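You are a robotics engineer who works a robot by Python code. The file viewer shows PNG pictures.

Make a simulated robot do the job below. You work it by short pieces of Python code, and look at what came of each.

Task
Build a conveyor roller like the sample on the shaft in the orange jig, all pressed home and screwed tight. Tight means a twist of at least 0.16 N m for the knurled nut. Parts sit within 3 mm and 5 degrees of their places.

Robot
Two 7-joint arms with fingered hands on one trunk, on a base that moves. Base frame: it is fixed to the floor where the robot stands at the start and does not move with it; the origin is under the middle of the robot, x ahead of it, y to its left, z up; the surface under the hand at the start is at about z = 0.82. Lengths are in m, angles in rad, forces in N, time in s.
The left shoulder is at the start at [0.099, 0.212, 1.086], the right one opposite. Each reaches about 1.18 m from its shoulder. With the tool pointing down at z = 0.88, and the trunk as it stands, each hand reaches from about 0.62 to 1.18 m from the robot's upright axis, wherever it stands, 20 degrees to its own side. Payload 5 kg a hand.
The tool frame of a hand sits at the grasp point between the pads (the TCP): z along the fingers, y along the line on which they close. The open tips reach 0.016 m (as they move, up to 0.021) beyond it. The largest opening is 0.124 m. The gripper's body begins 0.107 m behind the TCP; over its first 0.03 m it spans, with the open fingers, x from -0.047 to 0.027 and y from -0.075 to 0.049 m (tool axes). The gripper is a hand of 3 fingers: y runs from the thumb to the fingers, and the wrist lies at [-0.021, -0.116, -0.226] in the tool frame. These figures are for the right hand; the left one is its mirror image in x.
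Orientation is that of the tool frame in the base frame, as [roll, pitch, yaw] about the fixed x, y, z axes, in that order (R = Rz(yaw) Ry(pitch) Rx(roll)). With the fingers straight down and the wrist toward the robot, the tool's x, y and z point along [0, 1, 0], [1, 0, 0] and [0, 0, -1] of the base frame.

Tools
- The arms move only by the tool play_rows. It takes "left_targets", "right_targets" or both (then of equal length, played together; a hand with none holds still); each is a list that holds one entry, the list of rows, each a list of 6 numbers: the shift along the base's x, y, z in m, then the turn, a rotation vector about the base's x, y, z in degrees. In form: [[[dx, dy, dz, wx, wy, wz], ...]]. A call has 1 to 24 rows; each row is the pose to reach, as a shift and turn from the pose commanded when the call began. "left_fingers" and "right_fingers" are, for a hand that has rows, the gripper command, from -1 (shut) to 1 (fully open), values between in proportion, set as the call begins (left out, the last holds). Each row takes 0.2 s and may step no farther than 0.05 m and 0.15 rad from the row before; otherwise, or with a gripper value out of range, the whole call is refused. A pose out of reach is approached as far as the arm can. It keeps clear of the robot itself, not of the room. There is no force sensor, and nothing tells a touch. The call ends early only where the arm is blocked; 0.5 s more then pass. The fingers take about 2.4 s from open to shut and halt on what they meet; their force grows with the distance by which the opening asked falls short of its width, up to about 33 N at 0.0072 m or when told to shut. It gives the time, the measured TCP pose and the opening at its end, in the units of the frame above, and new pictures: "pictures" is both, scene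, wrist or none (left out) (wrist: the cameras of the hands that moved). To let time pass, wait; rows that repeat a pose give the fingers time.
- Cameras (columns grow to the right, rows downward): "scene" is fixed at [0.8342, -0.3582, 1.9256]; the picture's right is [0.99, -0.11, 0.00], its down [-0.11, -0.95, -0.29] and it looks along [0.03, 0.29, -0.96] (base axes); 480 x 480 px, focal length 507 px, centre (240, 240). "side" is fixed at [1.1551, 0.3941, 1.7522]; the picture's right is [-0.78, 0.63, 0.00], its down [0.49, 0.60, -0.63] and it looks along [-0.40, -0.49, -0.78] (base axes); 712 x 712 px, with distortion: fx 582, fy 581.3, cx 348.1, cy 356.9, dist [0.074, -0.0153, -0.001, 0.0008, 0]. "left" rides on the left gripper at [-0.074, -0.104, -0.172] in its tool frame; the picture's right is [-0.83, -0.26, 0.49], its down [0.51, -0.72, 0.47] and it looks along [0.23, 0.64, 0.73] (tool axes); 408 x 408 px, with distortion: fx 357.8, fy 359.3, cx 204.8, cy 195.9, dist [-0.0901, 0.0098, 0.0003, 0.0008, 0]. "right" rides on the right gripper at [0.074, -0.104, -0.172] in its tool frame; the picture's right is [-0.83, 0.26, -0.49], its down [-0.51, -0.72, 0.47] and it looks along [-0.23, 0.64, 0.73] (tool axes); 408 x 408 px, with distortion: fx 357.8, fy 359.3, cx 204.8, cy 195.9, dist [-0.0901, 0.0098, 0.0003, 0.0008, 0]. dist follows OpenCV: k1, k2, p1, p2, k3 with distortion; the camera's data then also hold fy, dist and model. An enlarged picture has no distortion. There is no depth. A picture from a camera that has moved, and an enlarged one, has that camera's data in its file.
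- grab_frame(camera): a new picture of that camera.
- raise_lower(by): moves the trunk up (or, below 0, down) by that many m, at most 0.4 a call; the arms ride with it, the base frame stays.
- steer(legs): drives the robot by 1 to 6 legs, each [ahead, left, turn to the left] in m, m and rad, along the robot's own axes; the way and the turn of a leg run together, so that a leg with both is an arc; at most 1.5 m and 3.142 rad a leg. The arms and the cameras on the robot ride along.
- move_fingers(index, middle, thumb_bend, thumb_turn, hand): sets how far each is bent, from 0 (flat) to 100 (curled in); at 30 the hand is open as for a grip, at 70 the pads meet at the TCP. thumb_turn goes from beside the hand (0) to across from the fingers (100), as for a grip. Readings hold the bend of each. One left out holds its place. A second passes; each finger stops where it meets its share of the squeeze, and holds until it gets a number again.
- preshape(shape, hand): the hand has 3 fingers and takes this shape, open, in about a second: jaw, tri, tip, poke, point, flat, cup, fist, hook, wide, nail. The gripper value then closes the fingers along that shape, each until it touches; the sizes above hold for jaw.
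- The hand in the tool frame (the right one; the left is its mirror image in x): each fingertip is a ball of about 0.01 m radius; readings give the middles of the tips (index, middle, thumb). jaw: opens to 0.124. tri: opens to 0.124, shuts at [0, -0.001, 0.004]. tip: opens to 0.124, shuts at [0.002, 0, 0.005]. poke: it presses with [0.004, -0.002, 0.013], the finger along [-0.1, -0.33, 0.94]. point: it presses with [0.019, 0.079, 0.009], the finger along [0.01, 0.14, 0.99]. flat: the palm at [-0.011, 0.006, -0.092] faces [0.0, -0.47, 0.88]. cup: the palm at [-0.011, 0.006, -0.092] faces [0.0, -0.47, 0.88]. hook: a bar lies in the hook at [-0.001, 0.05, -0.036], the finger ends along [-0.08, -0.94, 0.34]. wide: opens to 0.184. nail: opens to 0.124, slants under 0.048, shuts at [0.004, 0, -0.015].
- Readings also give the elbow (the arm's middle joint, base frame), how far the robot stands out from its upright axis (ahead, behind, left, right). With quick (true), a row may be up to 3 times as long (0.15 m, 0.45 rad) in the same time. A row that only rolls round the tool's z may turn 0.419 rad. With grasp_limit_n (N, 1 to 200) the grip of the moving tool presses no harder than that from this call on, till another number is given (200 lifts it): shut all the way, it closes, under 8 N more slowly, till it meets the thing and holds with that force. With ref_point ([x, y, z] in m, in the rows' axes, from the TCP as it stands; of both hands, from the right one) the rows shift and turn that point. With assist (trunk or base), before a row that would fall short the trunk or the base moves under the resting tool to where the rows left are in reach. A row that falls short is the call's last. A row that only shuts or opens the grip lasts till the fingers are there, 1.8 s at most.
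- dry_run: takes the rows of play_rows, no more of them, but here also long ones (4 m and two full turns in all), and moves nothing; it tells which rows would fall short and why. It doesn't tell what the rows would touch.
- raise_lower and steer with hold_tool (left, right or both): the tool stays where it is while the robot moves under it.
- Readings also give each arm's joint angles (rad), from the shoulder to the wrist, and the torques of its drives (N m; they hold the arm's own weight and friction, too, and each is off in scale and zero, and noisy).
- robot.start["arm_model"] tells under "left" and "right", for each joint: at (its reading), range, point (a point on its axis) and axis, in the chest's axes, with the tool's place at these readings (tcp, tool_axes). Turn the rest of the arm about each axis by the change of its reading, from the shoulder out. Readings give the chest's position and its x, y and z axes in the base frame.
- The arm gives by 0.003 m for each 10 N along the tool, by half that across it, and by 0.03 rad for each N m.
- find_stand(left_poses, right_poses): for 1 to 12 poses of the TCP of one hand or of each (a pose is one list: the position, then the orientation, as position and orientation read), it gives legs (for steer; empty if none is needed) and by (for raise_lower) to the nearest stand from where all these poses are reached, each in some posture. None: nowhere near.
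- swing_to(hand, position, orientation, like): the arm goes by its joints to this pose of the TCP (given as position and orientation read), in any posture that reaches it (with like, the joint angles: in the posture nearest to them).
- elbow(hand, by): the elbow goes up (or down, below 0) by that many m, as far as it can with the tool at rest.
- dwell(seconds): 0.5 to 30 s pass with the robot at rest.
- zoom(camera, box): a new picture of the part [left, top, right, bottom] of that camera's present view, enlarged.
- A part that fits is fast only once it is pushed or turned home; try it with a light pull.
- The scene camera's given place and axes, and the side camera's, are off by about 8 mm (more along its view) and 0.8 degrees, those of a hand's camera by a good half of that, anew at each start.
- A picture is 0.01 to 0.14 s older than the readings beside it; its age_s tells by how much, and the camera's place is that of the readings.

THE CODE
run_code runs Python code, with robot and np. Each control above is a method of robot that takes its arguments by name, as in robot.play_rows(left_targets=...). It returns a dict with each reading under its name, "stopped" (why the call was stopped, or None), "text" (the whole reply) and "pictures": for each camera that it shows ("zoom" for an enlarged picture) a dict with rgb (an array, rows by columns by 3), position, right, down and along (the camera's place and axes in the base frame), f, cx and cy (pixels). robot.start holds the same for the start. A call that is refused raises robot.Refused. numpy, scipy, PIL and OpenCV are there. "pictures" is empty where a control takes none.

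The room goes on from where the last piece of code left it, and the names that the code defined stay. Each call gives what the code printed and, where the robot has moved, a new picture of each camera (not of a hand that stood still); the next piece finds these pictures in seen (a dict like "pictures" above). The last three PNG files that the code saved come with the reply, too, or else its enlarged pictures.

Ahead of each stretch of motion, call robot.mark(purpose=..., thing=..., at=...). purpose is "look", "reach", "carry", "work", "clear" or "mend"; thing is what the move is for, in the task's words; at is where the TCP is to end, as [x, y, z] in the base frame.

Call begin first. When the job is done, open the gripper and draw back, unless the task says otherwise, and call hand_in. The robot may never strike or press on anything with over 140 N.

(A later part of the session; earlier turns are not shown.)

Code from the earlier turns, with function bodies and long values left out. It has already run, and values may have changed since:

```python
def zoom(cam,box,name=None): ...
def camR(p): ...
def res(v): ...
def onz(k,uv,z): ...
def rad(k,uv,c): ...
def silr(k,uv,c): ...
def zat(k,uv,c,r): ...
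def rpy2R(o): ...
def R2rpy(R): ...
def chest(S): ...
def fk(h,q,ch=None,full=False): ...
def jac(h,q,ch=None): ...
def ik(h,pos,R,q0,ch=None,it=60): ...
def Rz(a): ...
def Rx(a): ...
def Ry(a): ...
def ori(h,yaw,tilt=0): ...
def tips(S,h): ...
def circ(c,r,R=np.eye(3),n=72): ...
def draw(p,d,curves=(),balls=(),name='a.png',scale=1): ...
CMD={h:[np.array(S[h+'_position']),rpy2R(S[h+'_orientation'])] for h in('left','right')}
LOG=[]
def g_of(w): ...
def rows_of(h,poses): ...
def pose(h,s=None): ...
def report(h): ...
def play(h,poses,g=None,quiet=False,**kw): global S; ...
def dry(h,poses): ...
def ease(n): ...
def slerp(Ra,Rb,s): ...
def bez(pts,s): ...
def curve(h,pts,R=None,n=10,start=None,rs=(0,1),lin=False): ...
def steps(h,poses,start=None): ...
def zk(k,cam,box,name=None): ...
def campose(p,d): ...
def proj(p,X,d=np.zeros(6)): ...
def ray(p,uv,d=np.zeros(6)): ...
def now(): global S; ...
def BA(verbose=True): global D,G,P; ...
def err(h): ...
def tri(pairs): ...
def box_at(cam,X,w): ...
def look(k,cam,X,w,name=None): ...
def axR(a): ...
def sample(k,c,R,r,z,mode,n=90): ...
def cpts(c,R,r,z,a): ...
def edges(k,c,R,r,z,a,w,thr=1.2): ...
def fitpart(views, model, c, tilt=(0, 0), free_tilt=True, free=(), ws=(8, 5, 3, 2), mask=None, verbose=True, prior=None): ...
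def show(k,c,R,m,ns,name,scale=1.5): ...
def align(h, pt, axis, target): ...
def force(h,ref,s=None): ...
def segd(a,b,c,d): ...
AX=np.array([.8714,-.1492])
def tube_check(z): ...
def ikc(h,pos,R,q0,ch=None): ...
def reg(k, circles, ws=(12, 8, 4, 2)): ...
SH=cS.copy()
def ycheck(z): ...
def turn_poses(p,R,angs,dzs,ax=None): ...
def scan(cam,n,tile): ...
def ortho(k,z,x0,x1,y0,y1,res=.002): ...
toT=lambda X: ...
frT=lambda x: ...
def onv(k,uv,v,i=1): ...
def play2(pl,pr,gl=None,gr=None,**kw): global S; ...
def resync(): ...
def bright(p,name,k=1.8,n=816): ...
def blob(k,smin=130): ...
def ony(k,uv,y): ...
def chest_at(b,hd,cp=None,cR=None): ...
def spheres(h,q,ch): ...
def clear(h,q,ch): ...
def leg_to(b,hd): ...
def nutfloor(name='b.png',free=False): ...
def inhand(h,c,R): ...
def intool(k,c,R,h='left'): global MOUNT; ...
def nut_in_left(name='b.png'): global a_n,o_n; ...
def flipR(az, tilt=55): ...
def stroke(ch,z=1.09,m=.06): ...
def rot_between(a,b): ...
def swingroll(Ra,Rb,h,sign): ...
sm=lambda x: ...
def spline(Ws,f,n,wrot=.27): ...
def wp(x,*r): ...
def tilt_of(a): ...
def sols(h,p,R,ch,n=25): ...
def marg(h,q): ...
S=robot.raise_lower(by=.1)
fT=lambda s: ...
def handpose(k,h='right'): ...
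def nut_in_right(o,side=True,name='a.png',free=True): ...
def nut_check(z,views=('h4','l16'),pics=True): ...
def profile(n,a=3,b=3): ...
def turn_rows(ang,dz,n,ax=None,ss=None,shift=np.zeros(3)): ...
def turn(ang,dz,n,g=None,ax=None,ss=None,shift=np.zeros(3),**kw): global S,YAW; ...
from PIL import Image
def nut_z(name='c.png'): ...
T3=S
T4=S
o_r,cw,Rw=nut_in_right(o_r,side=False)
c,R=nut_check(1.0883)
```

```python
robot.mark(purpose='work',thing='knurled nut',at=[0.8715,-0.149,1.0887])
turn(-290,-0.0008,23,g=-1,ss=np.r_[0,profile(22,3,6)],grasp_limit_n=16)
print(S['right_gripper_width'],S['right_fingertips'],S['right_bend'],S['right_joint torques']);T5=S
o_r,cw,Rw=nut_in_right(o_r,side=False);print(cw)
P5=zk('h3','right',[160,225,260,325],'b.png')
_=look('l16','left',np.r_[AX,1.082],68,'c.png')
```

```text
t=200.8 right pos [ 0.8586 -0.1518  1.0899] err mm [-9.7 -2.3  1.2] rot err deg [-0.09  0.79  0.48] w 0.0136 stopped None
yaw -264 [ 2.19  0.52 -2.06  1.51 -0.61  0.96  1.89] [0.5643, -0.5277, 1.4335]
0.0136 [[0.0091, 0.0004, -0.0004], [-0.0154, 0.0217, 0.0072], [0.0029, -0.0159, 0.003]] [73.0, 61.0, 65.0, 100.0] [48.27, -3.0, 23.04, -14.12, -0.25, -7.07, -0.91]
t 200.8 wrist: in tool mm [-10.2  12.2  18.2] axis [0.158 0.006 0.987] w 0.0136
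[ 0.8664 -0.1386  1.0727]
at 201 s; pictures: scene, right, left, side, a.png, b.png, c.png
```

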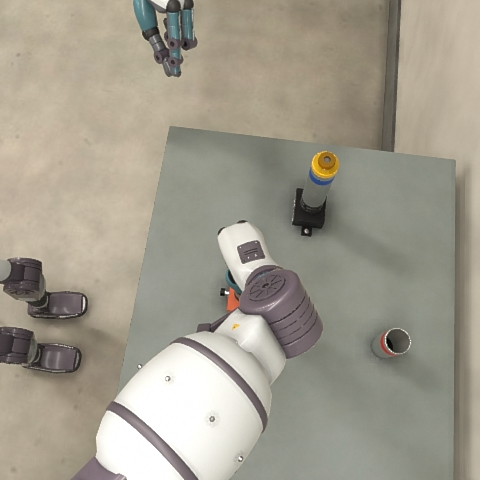

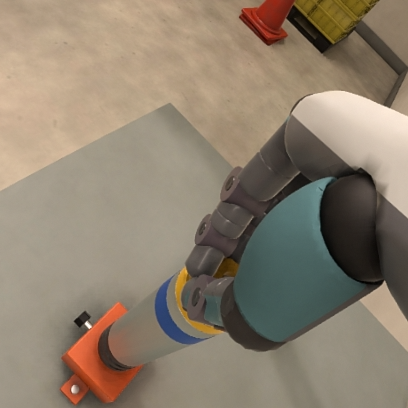

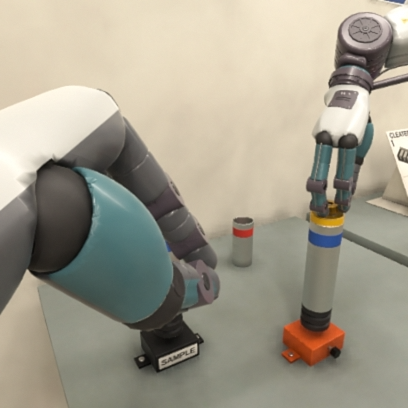

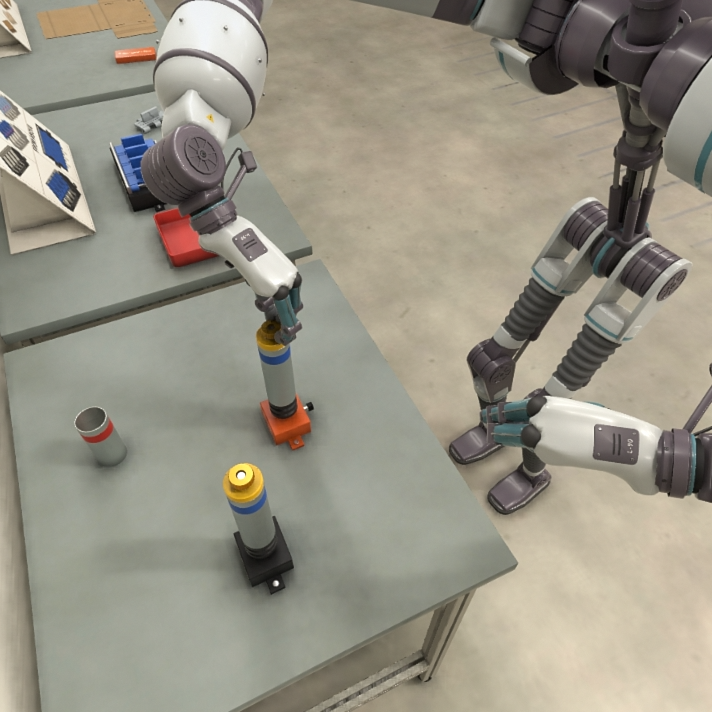

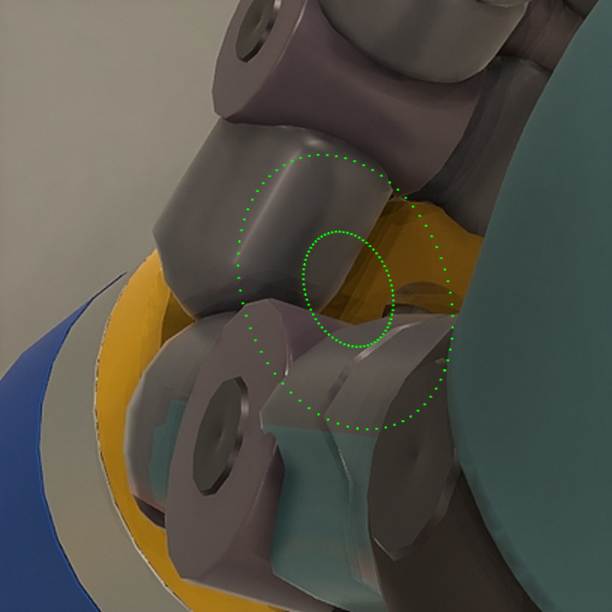

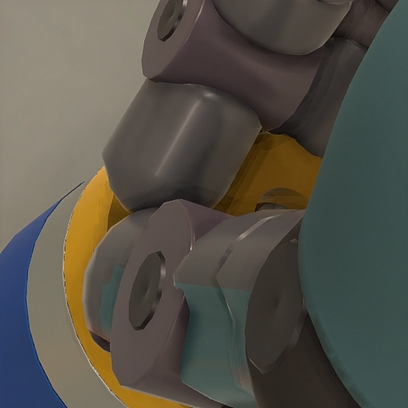

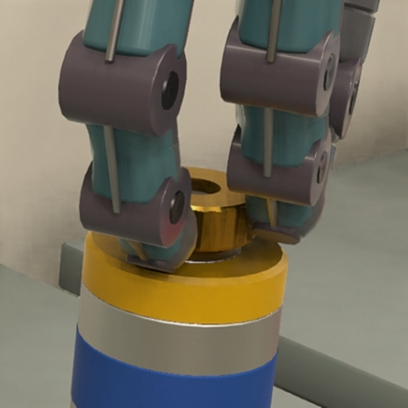

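```python
print(S['text'])
print(T4['text'])
print(force('right',T4))
J=jac('right',S['right_joint angles'],chest(S));print(J.round(3))
_=look('h4','side',np.r_[AX,1.085],80,'b.png')
```

```text
time: 200.8
left_position: [0.7812, 0.2061, 1.1653]
left_orientation: [2.541, 0.568, 0.738]
left_gripper_width: 0.0
left_shape: tip
left_bend: [70.0, 100.0, 71.0, 100.0]
left_fingertips: [[-0.0041, 0.006, 0.0049], [0.0126, -0.0017, -0.0711], [0.0, -0.0102, 0.0028]]
left_joint angles: [0.309, 0.916, 0.337, 2.063, 1.806, -1.019, -0.051]
left_joint torques: [21.46, 28.51, 13.48, 5.51, 0.77, 0.99, -0.08]
left_elbow: [0.3232, 0.537, 1.0423]
right_position: [0.8586, -0.1518, 1.0899]
right_orientation: [3.118, -0.015, -3.022]
right_gripper_width: 0.0136
right_shape: jaw
right_bend: [73.0, 61.0, 65.0, 100.0]
right_fingertips: [[0.0091, 0.0004, -0.0004], [-0.0154, 0.0217, 0.0072], [0.0029, -0.0159, 0.003]]
right_joint angles: [2.187, 0.524, -2.061, 1.511, -0.606, 0.963, 1.887]
right_joint torques: [48.27, -3.0, 23.04, -14.12, -0.25, -7.07, -0.91]
right_elbow: [0.5643, -0.5277, 1.4335]
right joints allow a turn about the tool's z of: [0.873, -5.411]
trunk travel left (down, up): [-0.509, 0.055]
robot x, y, heading: [0.1632, -0.0436, -0.137]
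stands out: [0.822, 0.26, 0.69, 0.521]
chest position: [0.1871, -0.0492, 1.3289]
chest axes: [[0.9426, -0.1294, -0.3077], [0.1365, 0.9906, 0.0014], [0.3047, -0.0434, 0.9515]]
time: 190.1
left_position: [0.7853, 0.2061, 1.1624]
left_orientation: [2.542, 0.57, 0.74]
left_gripper_width: 0.0
left_shape: tip
left_bend: [70.0, 100.0, 71.0, 100.0]
left_fingertips: [[-0.0041, 0.006, 0.0049], [0.0126, -0.0017, -0.0711], [0.0, -0.0102, 0.0028]]
left_joint angles: [0.311, 0.916, 0.337, 2.065, 1.808, -1.019, -0.051]
left_joint torques: [21.29, 27.99, 13.92, 5.47, 0.73, 0.92, -0.03]
left_elbow: [0.3217, 0.5371, 1.039]
right_position: [0.868, -0.1479, 1.089]
right_orientation: [3.121, -0.002, 2.643]
right_gripper_width: 0.0225
right_shape: jaw
right_bend: [65.0, 64.0, 62.0, 100.0]
right_fingertips: [[0.0091, 0.0189, 0.0045], [-0.0151, 0.0192, 0.0049], [0.0004, -0.0245, 0.0041]]
right_joint angles: [2.449, 0.482, -2.395, 1.74, -0.62, 0.412, 2.463]
right_joint torques: [39.84, -2.4, 14.1, -6.57, 0.71, -0.72, 0.14]
right_elbow: [0.5332, -0.5107, 1.5313]
right joints allow a turn about the tool's z of: [0.175, -5.934]
trunk travel left (down, up): [-0.509, 0.055]
robot x, y, heading: [0.1632, -0.0436, -0.138]
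stands out: [0.76, 0.26, 0.692, 0.505]
chest position: [0.1913, -0.0468, 1.3291]
chest axes: [[0.9411, -0.1301, -0.3121], [0.1368, 0.9906, -0.0003], [0.3092, -0.0424, 0.9501]]
[23.4  8.4  4.4]
[[ 0.231  0.115  0.113 -0.485 -0.108 -0.226 -0.045]
 [-0.033 -0.581  0.351  0.278  0.168 -0.11   0.012]
 [ 0.659  0.06   0.498 -0.115  0.107 -0.018  0.014]
 [-0.136  0.296  0.75   0.017  0.705 -0.39  -0.084]
 [-0.991 -0.039 -0.609  0.408  0.643  0.704  0.614]
 [-0.001 -0.954  0.258  0.913 -0.3    0.593 -0.785]]
at 201 s; pictures: b.png
```

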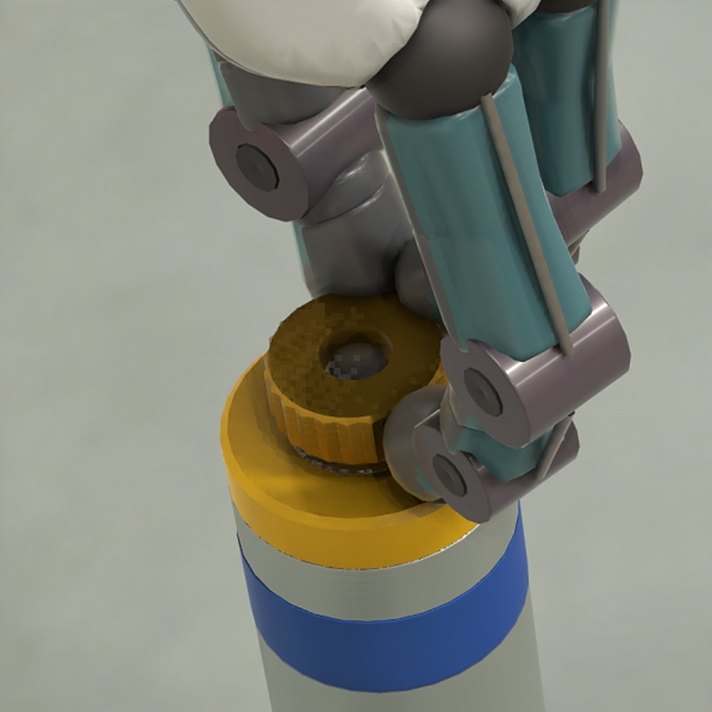

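```python
robot.mark(purpose='mend',thing='knurled nut',at=[0.8683,-0.1495,1.0887])
turn(0,0,2,g=g_of(.042),ss=np.array([0.,0.]))
T5o=S;print(S['right_fingertips'],S['right_bend'],S['right_joint torques'])
def wrench(s,ref,pt):
    J=jac('right',s['right_joint angles'],chest(s));p=np.array(s['right_position'])
    Jv=J[:3]+np.cross(J[3:].T,pt-p).T
    dt=np.array(s['right_joint torques'])-np.array(ref['right_joint torques']);w=1/np.array([2,1.5,1,1,.3,.3,.1])
    A=np.c_[Jv.T,J[5]]*w[:,None]
    x=np.linalg.lstsq(A,dt*w,rcond=None)[0];return x.round(2),np.sqrt(np.diag(np.linalg.inv(A.T@A))).round(2)
print(wrench(T5,T5o,np.r_[SH[:2],1.083]))
c,R=nut_check(1.087);print(c,R[:,2])
o_r,cw,Rw=nut_in_right(np.array([-.0027,0,.002]),side=False);print(cw)
```

```text
t=202.8 right pos [ 0.8688 -0.1493  1.0888] err mm [0.5 0.2 0.1] rot err deg [-0.23  0.02  0.13] w 0.0438 stopped None
yaw -264 [ 2.19  0.52 -2.06  1.5  -0.61  0.96  1.88] [0.564, -0.5217, 1.4338]
[[0.0083, 0.0298, 0.0053], [-0.0152, 0.031, 0.0046], [0.0001, -0.0322, 0.0029]] [57.0, 56.0, 55.0, 100.0] [44.34, -1.99, 16.87, -5.08, 1.35, -0.24, 0.13]
(array([25.06,  8.5 , -1.14, -0.16]), array([0.95, 1.34, 1.72, 0.13]))
reg l16 [-5.4 -4.7]
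c [ 0.8717 -0.1492  1.0871] axis [-0.0086  0.0018  1.    ] n 221 med 0.25 sd [0.     0.0001 0.0001 0.0043 0.006 ] {}
[ 0.8717 -0.1492  1.0871] [-0.0086  0.0018  1.    ]
t 202.8 wrist: in tool mm [-1.6  0.3  0. ] axis [0.001 0.    1.   ] w 0.0438
[ 0.8698 -0.1497  1.0881]
at 203 s; pictures: scene, right, left, side, b.png, c.png, a.png
```

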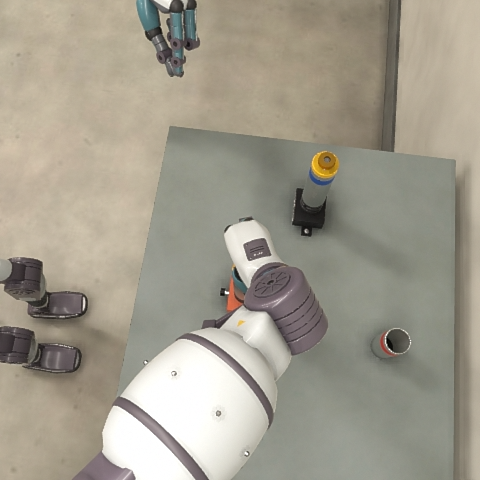

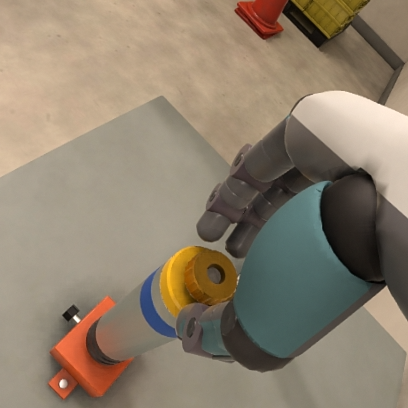

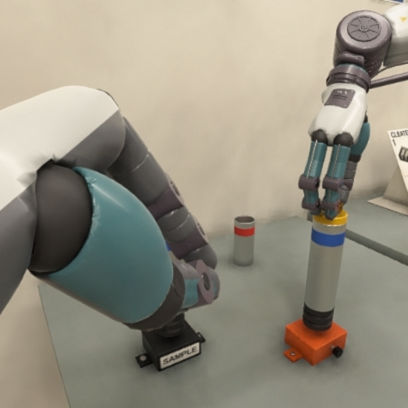

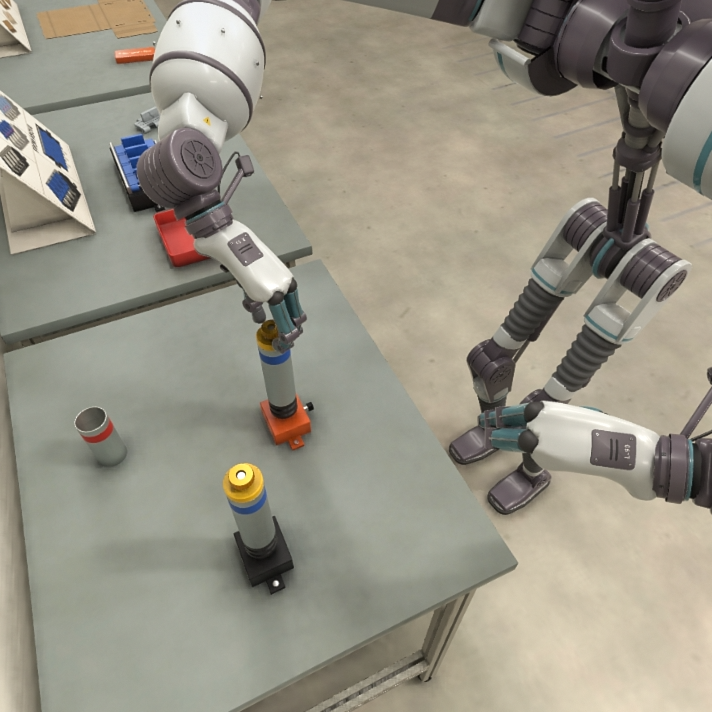

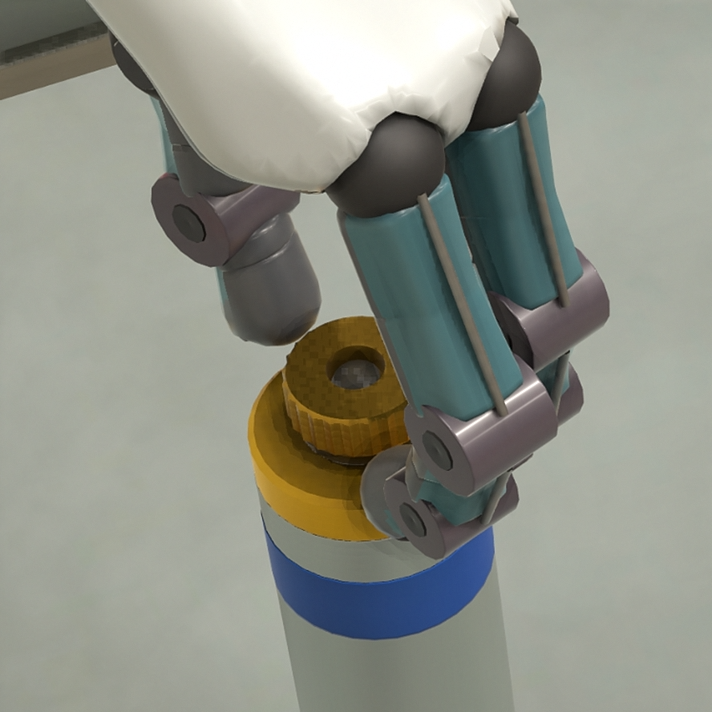

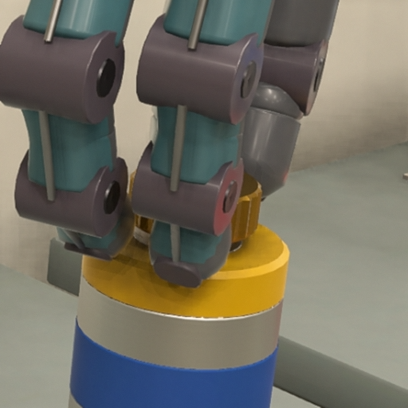

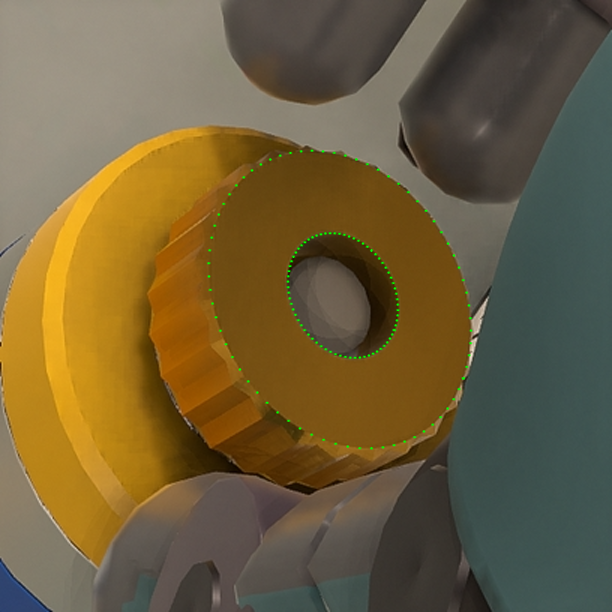

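```python
BX=box_at('side',np.r_[AX,1.083],40)
K0=robot.zoom(camera='side',box=[float(x) for x in BX]);print([k for k in K0.keys()])
k0=K0['pictures']['zoom']['rgb']
robot.mark(purpose='work',thing='knurled nut',at=[0.8688,-0.149,1.0887])
turn(-12,0,6,g=-1,ss=np.r_[0,profile(5,2,2)],grasp_limit_n=15)
T6=S;print(S['right_fingertips'],S['right_bend'],S['right_joint torques'])
print(wrench(T6,T5o,np.r_[SH[:2],1.083]))
k1=robot.zoom(camera='side',box=[float(x) for x in BX])['pictures']['zoom']['rgb']
Image.fromarray(np.hstack([k0,k1])).save('b.png')
o_r,cw,Rw=nut_in_right(o_r,side=False);print(cw)
```

```text
['stopped', 'text', '15.98 times; it has an f, cx and cy of its own', 'pictures']
t=205.3 right pos [ 0.8682 -0.1477  1.0881] err mm [-0.1  1.1 -0.6] rot err deg [-0.37 -0.26  0.66] w 0.0226 stopped None
yaw -276 [ 2.24  0.54 -2.13  1.58 -0.64  0.78  2.08] [0.5538, -0.5372, 1.454]
[[0.0098, 0.0171, 0.0047], [-0.0149, 0.0188, 0.0044], [-0.0029, -0.0238, 0.0023]] [66.0, 64.0, 61.0, 100.0] [42.79, -1.35, 18.4, -7.59, 1.02, -1.19, 0.22]
(array([ 3.67,  0.25,  0.22, -0.3 ]), array([1.  , 1.42, 1.81, 0.13]))
t 205.3 wrist: in tool mm [-3.1  0.3  0.6] axis [-0.007 -0.001  1.   ] w 0.0226
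[ 0.8707 -0.1494  1.089 ]
at 205 s; pictures: scene, right, side, b.png, a.png
```

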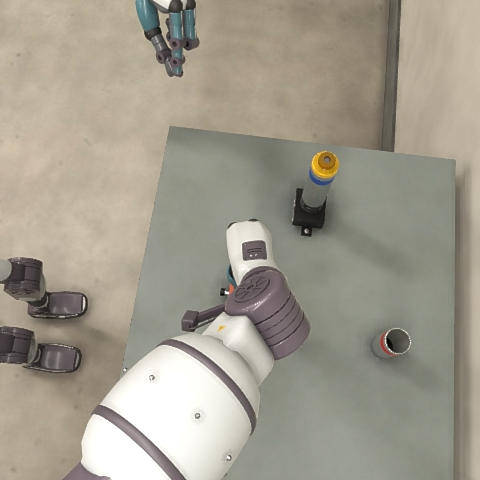

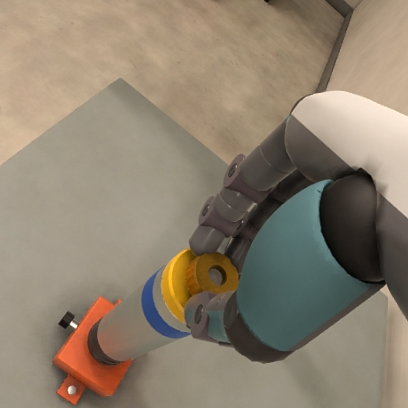

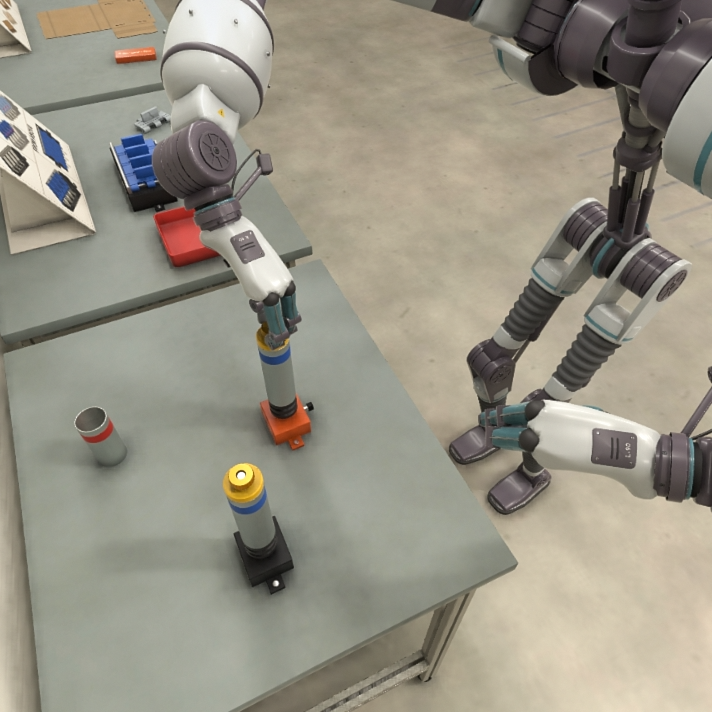

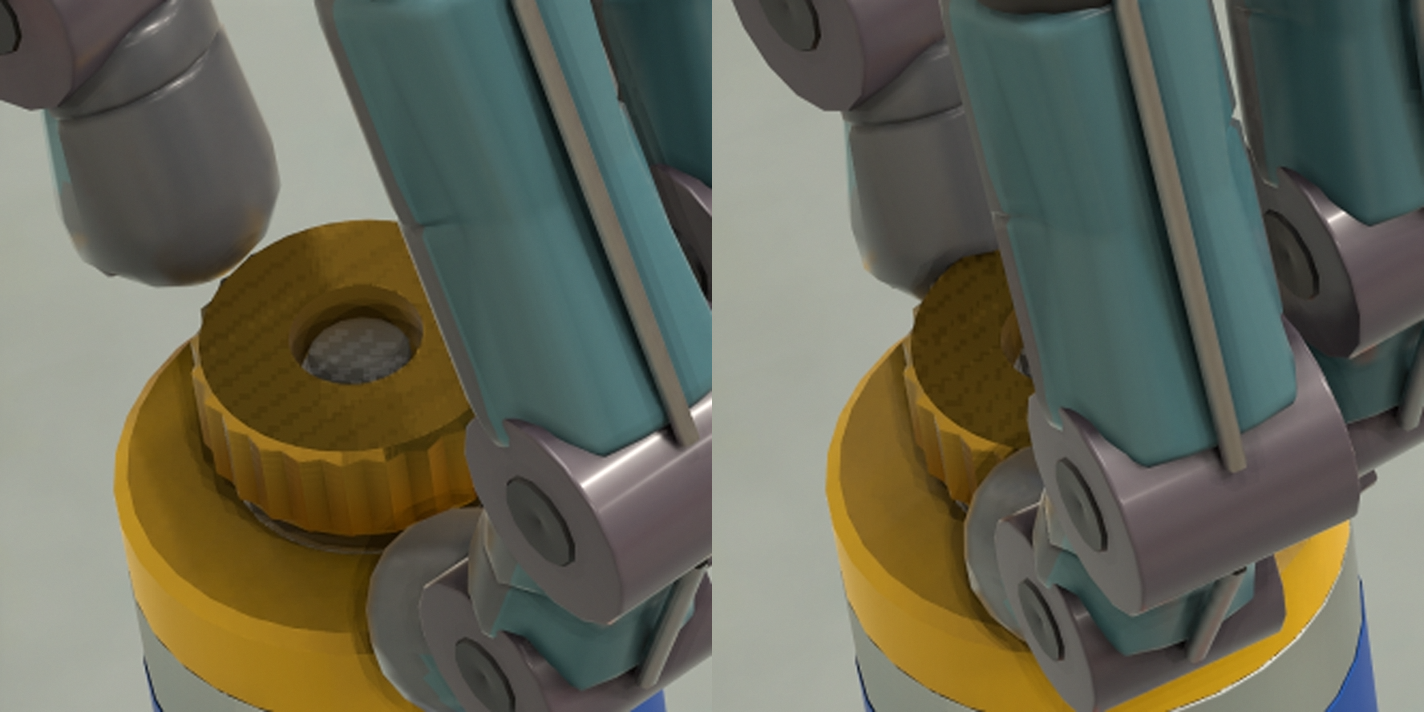

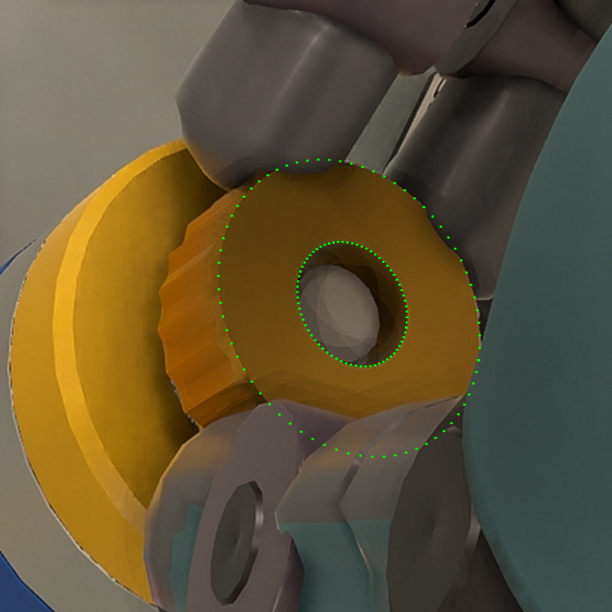

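```python
import cv2
a=k0[255:500,170:290].astype(float);b=k1[255:500,170:290].astype(float)
def nrm(x):
    g=x.mean(2);g=(g-cv2.GaussianBlur(g,(0,0),14))/(cv2.GaussianBlur(g,(0,0),14)+5);return np.clip(128+600*g,0,255).astype(np.uint8)
A,B=nrm(a),nrm(b)
im=np.hstack([np.dstack([A]*3),np.dstack([B]*3),np.dstack([A,B,B])])
Image.fromarray(im).resize((im.shape[1]*3,im.shape[0]*3),Image.BICUBIC).save('b.png')
for s in (T3,T4,T5o,T6): print(s['time'],s['right_joint torques'],s['right_fingertips'])
```

```text
179.1 [41.07, -2.05, 14.19, -8.51, 0.29, -1.47, -0.03] [[0.0088, 0.0185, 0.0062], [-0.0161, 0.0188, 0.0051], [-0.0007, -0.0241, 0.0045]]
190.1 [39.84, -2.4, 14.1, -6.57, 0.71, -0.72, 0.14] [[0.0091, 0.0189, 0.0045], [-0.0151, 0.0192, 0.0049], [0.0004, -0.0245, 0.0041]]
202.8 [44.34, -1.99, 16.87, -5.08, 1.35, -0.24, 0.13] [[0.0083, 0.0298, 0.0053], [-0.0152, 0.031, 0.0046], [0.0001, -0.0322, 0.0029]]
205.3 [42.79, -1.35, 18.4, -7.59, 1.02, -1.19, 0.22] [[0.0098, 0.0171, 0.0047], [-0.0149, 0.0188, 0.0044], [-0.0029, -0.0238, 0.0023]]
at 205 s; pictures: b.png
```

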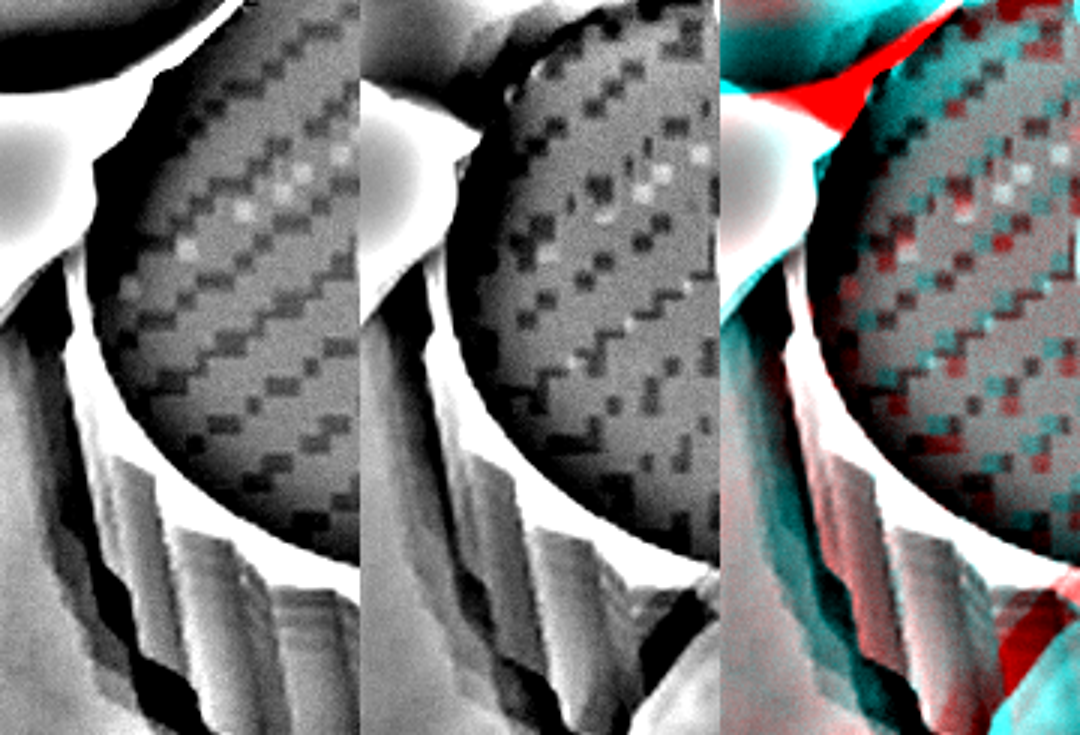

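```python
p0=CMD['right'][0].copy()
n=14
u=np.r_[0.002,0.01,profile(12,3,4)*0.99+0.01]
P0=np.zeros(3);P1=np.array([0,0,.11]);P2=np.array([-.10,-.08,.11])
pts=[2*t*(1-t)*P1+t*t*P2 for t in u]
rows=[[float(x) for x in np.r_[q,0,0,0]] for q in pts]
lrows=[[0.,0,0,0,0,0] for _ in rows]
d=robot.dry_run(right_targets=[rows]);print(d['text'][:400])
print(np.round(pts,3))
```

```text
every row is in reach
right fingertips at the last pose, as now bent (base frame): [[0.76, -0.211, 1.195], [0.785, -0.211, 1.194], [0.769, -0.253, 1.195]]
[[-0.    -0.     0.   ]
 [-0.    -0.     0.002]
 [-0.    -0.     0.01 ]
 [-0.001 -0.001  0.024]
 [-0.005 -0.004  0.043]
 [-0.01  -0.008  0.06 ]
 [-0.018 -0.015  0.074]
 [-0.028 -0.023  0.086]
 [-0.04  -0.032  0.095]
 [-0.055 -0.044  0.103]
 [-0.071 -0.057  0.107]
 [-0.085 -0.068  0.109]
 [-0.095 -0.076  0.11 ]
 [-0.1   -0.08   0.11 ]]
at 205 s; pictures: scene, side
```

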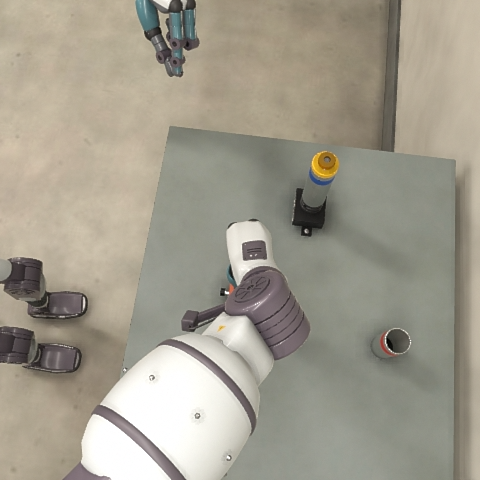

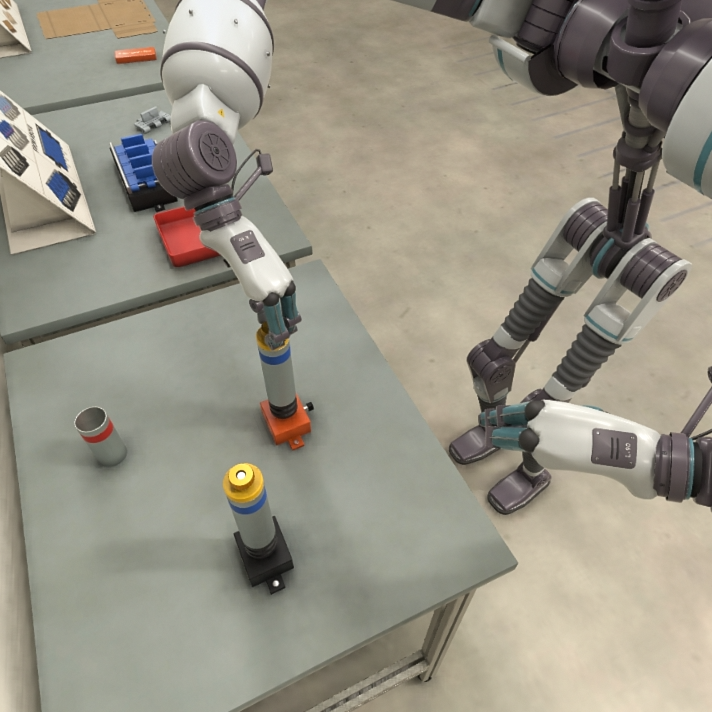

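```python
robot.mark(purpose='clear',thing='knurled nut',at=[float(x) for x in p0+P2])
S=robot.play_rows(right_targets=[rows],left_targets=[lrows],right_fingers=1,left_fingers=1);LOG.append(S)
CMD['right'][0]=p0+P2
print(S['stopped']);report('right');print(S['left_position'],S['left_gripper_width'])
c,R=nut_check(1.087,pics=False);print(c,R[:,2])
k2=robot.zoom(camera='side',box=[float(x) for x in BX])['pictures']['zoom']['rgb']
Image.fromarray(np.hstack([k0,k2])).save('a.png')
z1=robot.zoom(camera='side',box=[200,300,340,440+0])['pictures']['zoom']['rgb']
z2=robot.zoom(camera='side',box=[185,450,325,590])['pictures']['zoom']['rgb']
Image.fromarray(np.hstack([z1,z2])).save('b.png')
z3=robot.zoom(camera='left',box=[235,195,405,365])['pictures']['zoom']['rgb']
z4=robot.zoom(camera='left',box=[80,205,250,375])['pictures']['zoom']['rgb']
Image.fromarray(np.hstack([z3,z4])).resize((1224,612),Image.BICUBIC).save('c.png')
```

```text
None
t=213.3 right pos [ 0.7685 -0.2284  1.1984] err mm [ 0.2  0.4 -0.3] rot err deg [-0.22  0.01  0.15] w 0.1169 stopped None
[0.7853, 0.2062, 1.1622] 0.1222
reg l16 [-10.5   3.3]
c [ 0.8717 -0.1499  1.0868] axis [ 0.0026 -0.0018  1.    ] n 226 med 0.21 sd [0.0001 0.0001 0.     0.0029 0.0034] {}
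[ 0.8717 -0.1499  1.0868] [ 0.0026 -0.0018  1.    ]
at 216 s; pictures: scene, right, left, side, a.png, b.png, c.png
```

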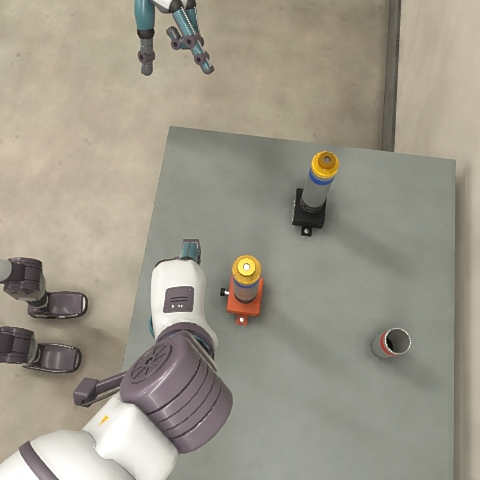

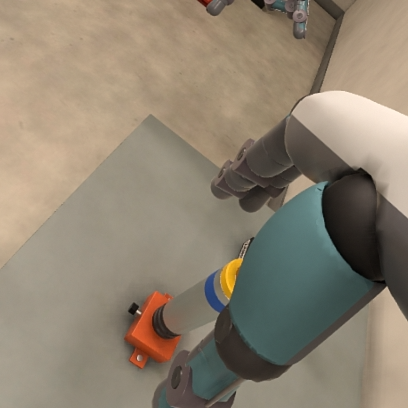

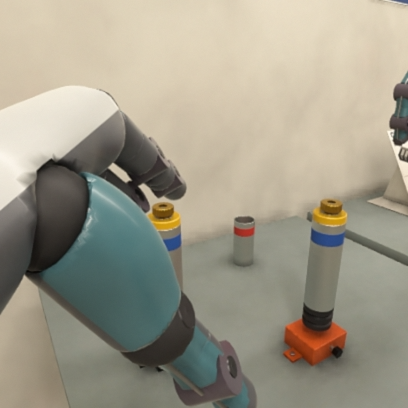

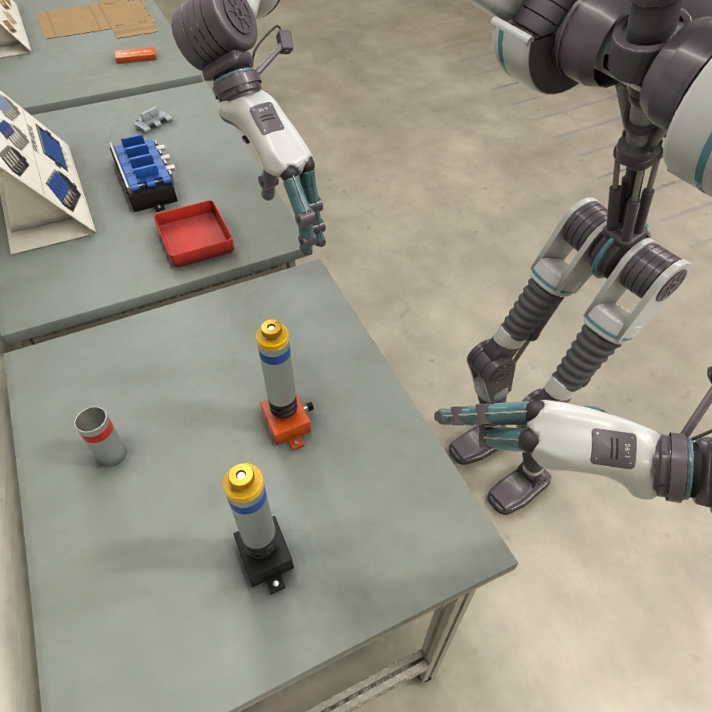

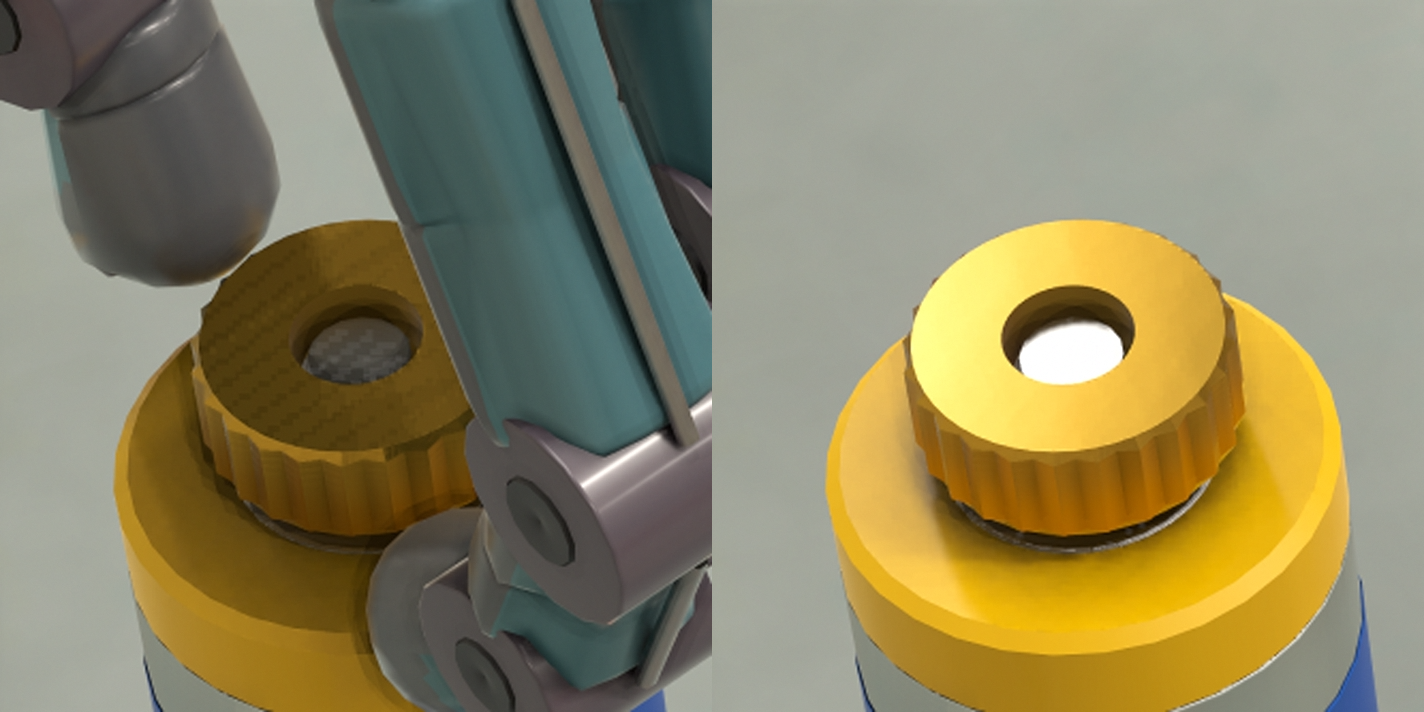

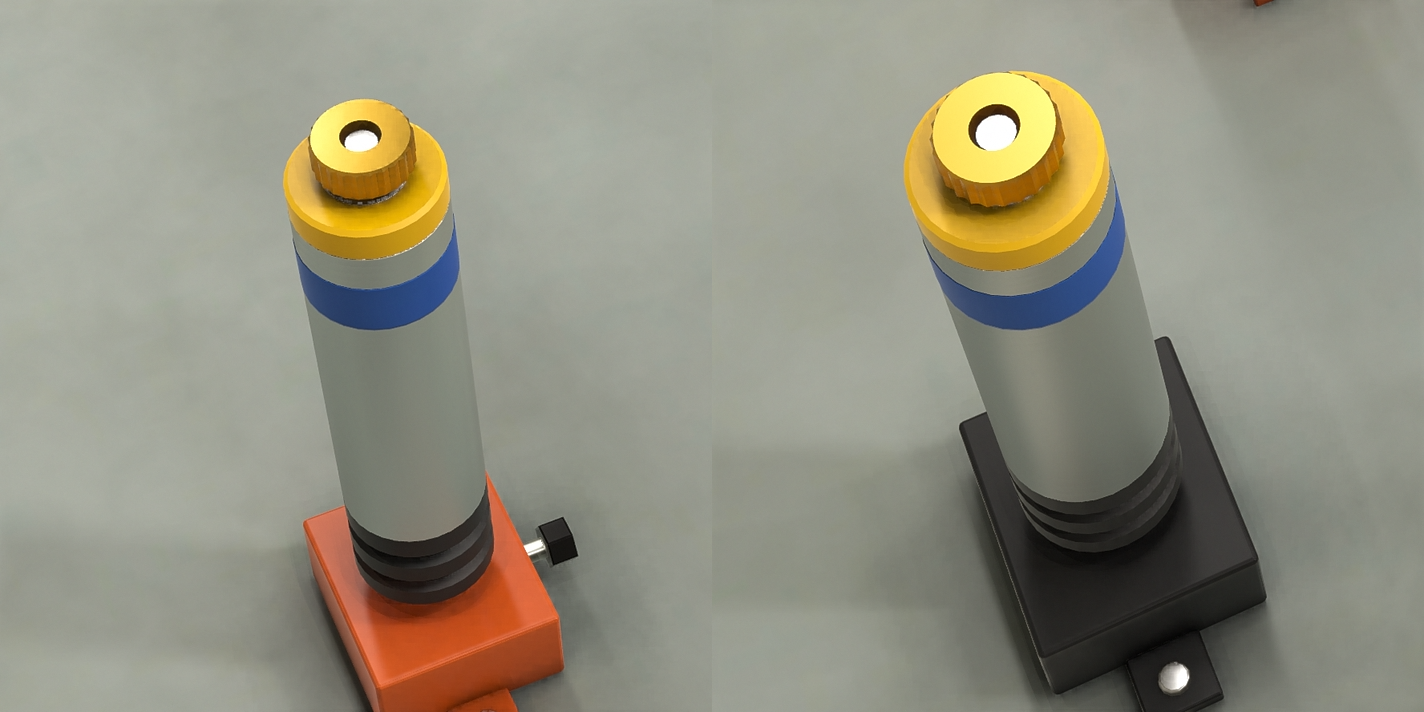

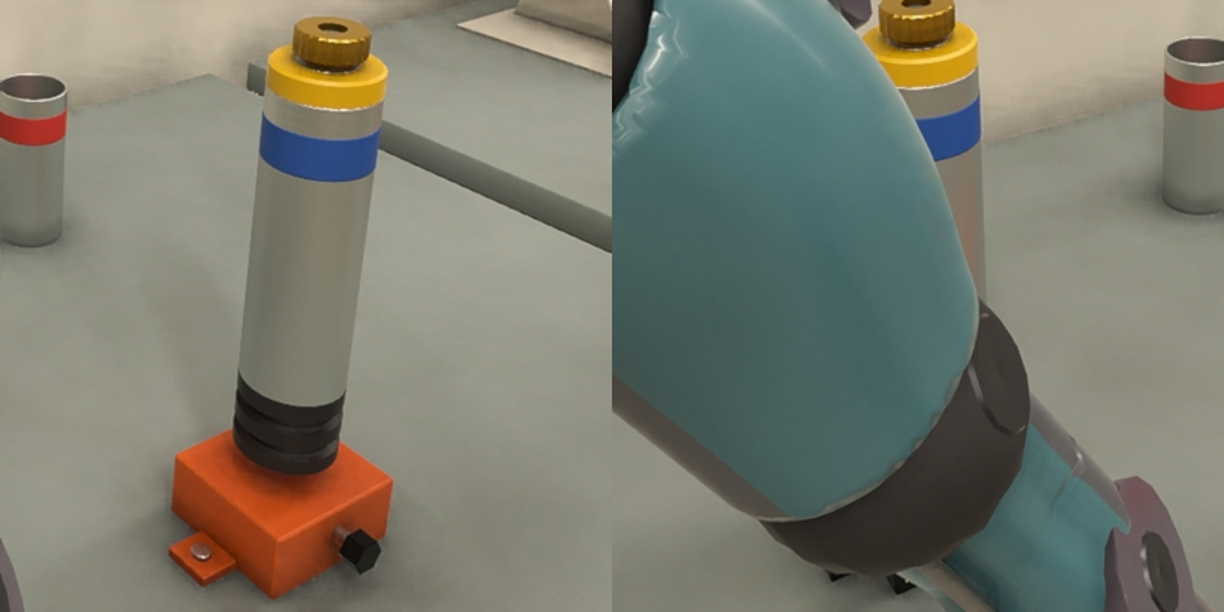

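```python
z3=robot.zoom(camera='left',box=[305,190,355,240])['pictures']['zoom']['rgb']
z4=robot.zoom(camera='left',box=[139,193,189,243])['pictures']['zoom']['rgb']
Image.fromarray(np.hstack([z3,z4])).resize((1224,612),Image.BICUBIC).save('c.png')
```

```text
at 218 s; pictures: c.png
```

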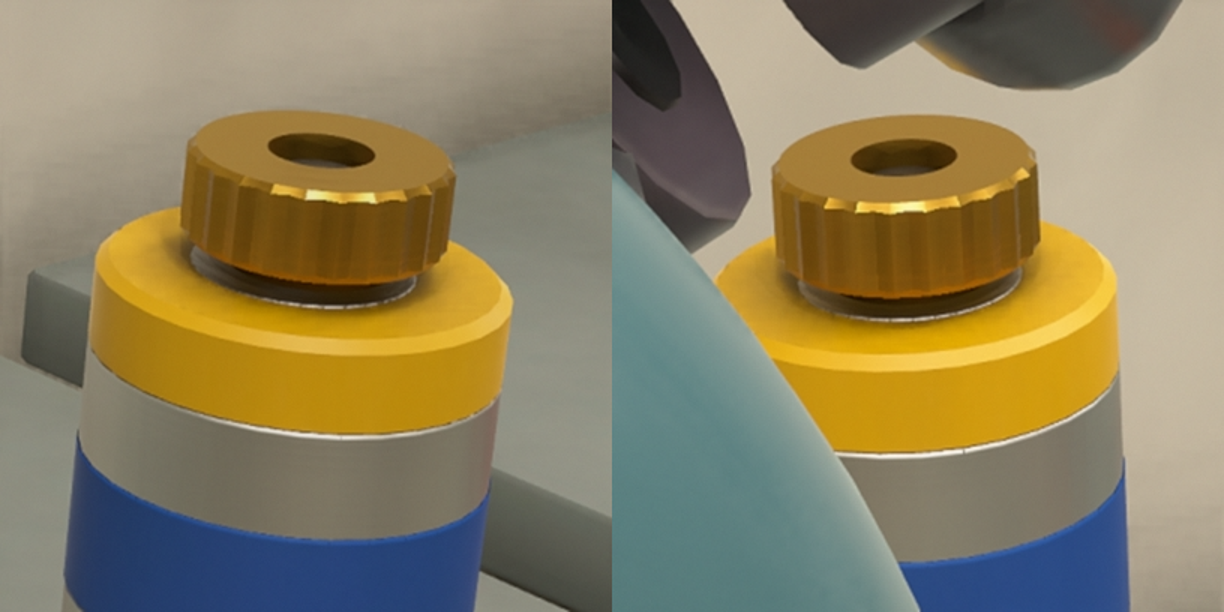

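Request:
hand_in()

```text
Handed in.
```

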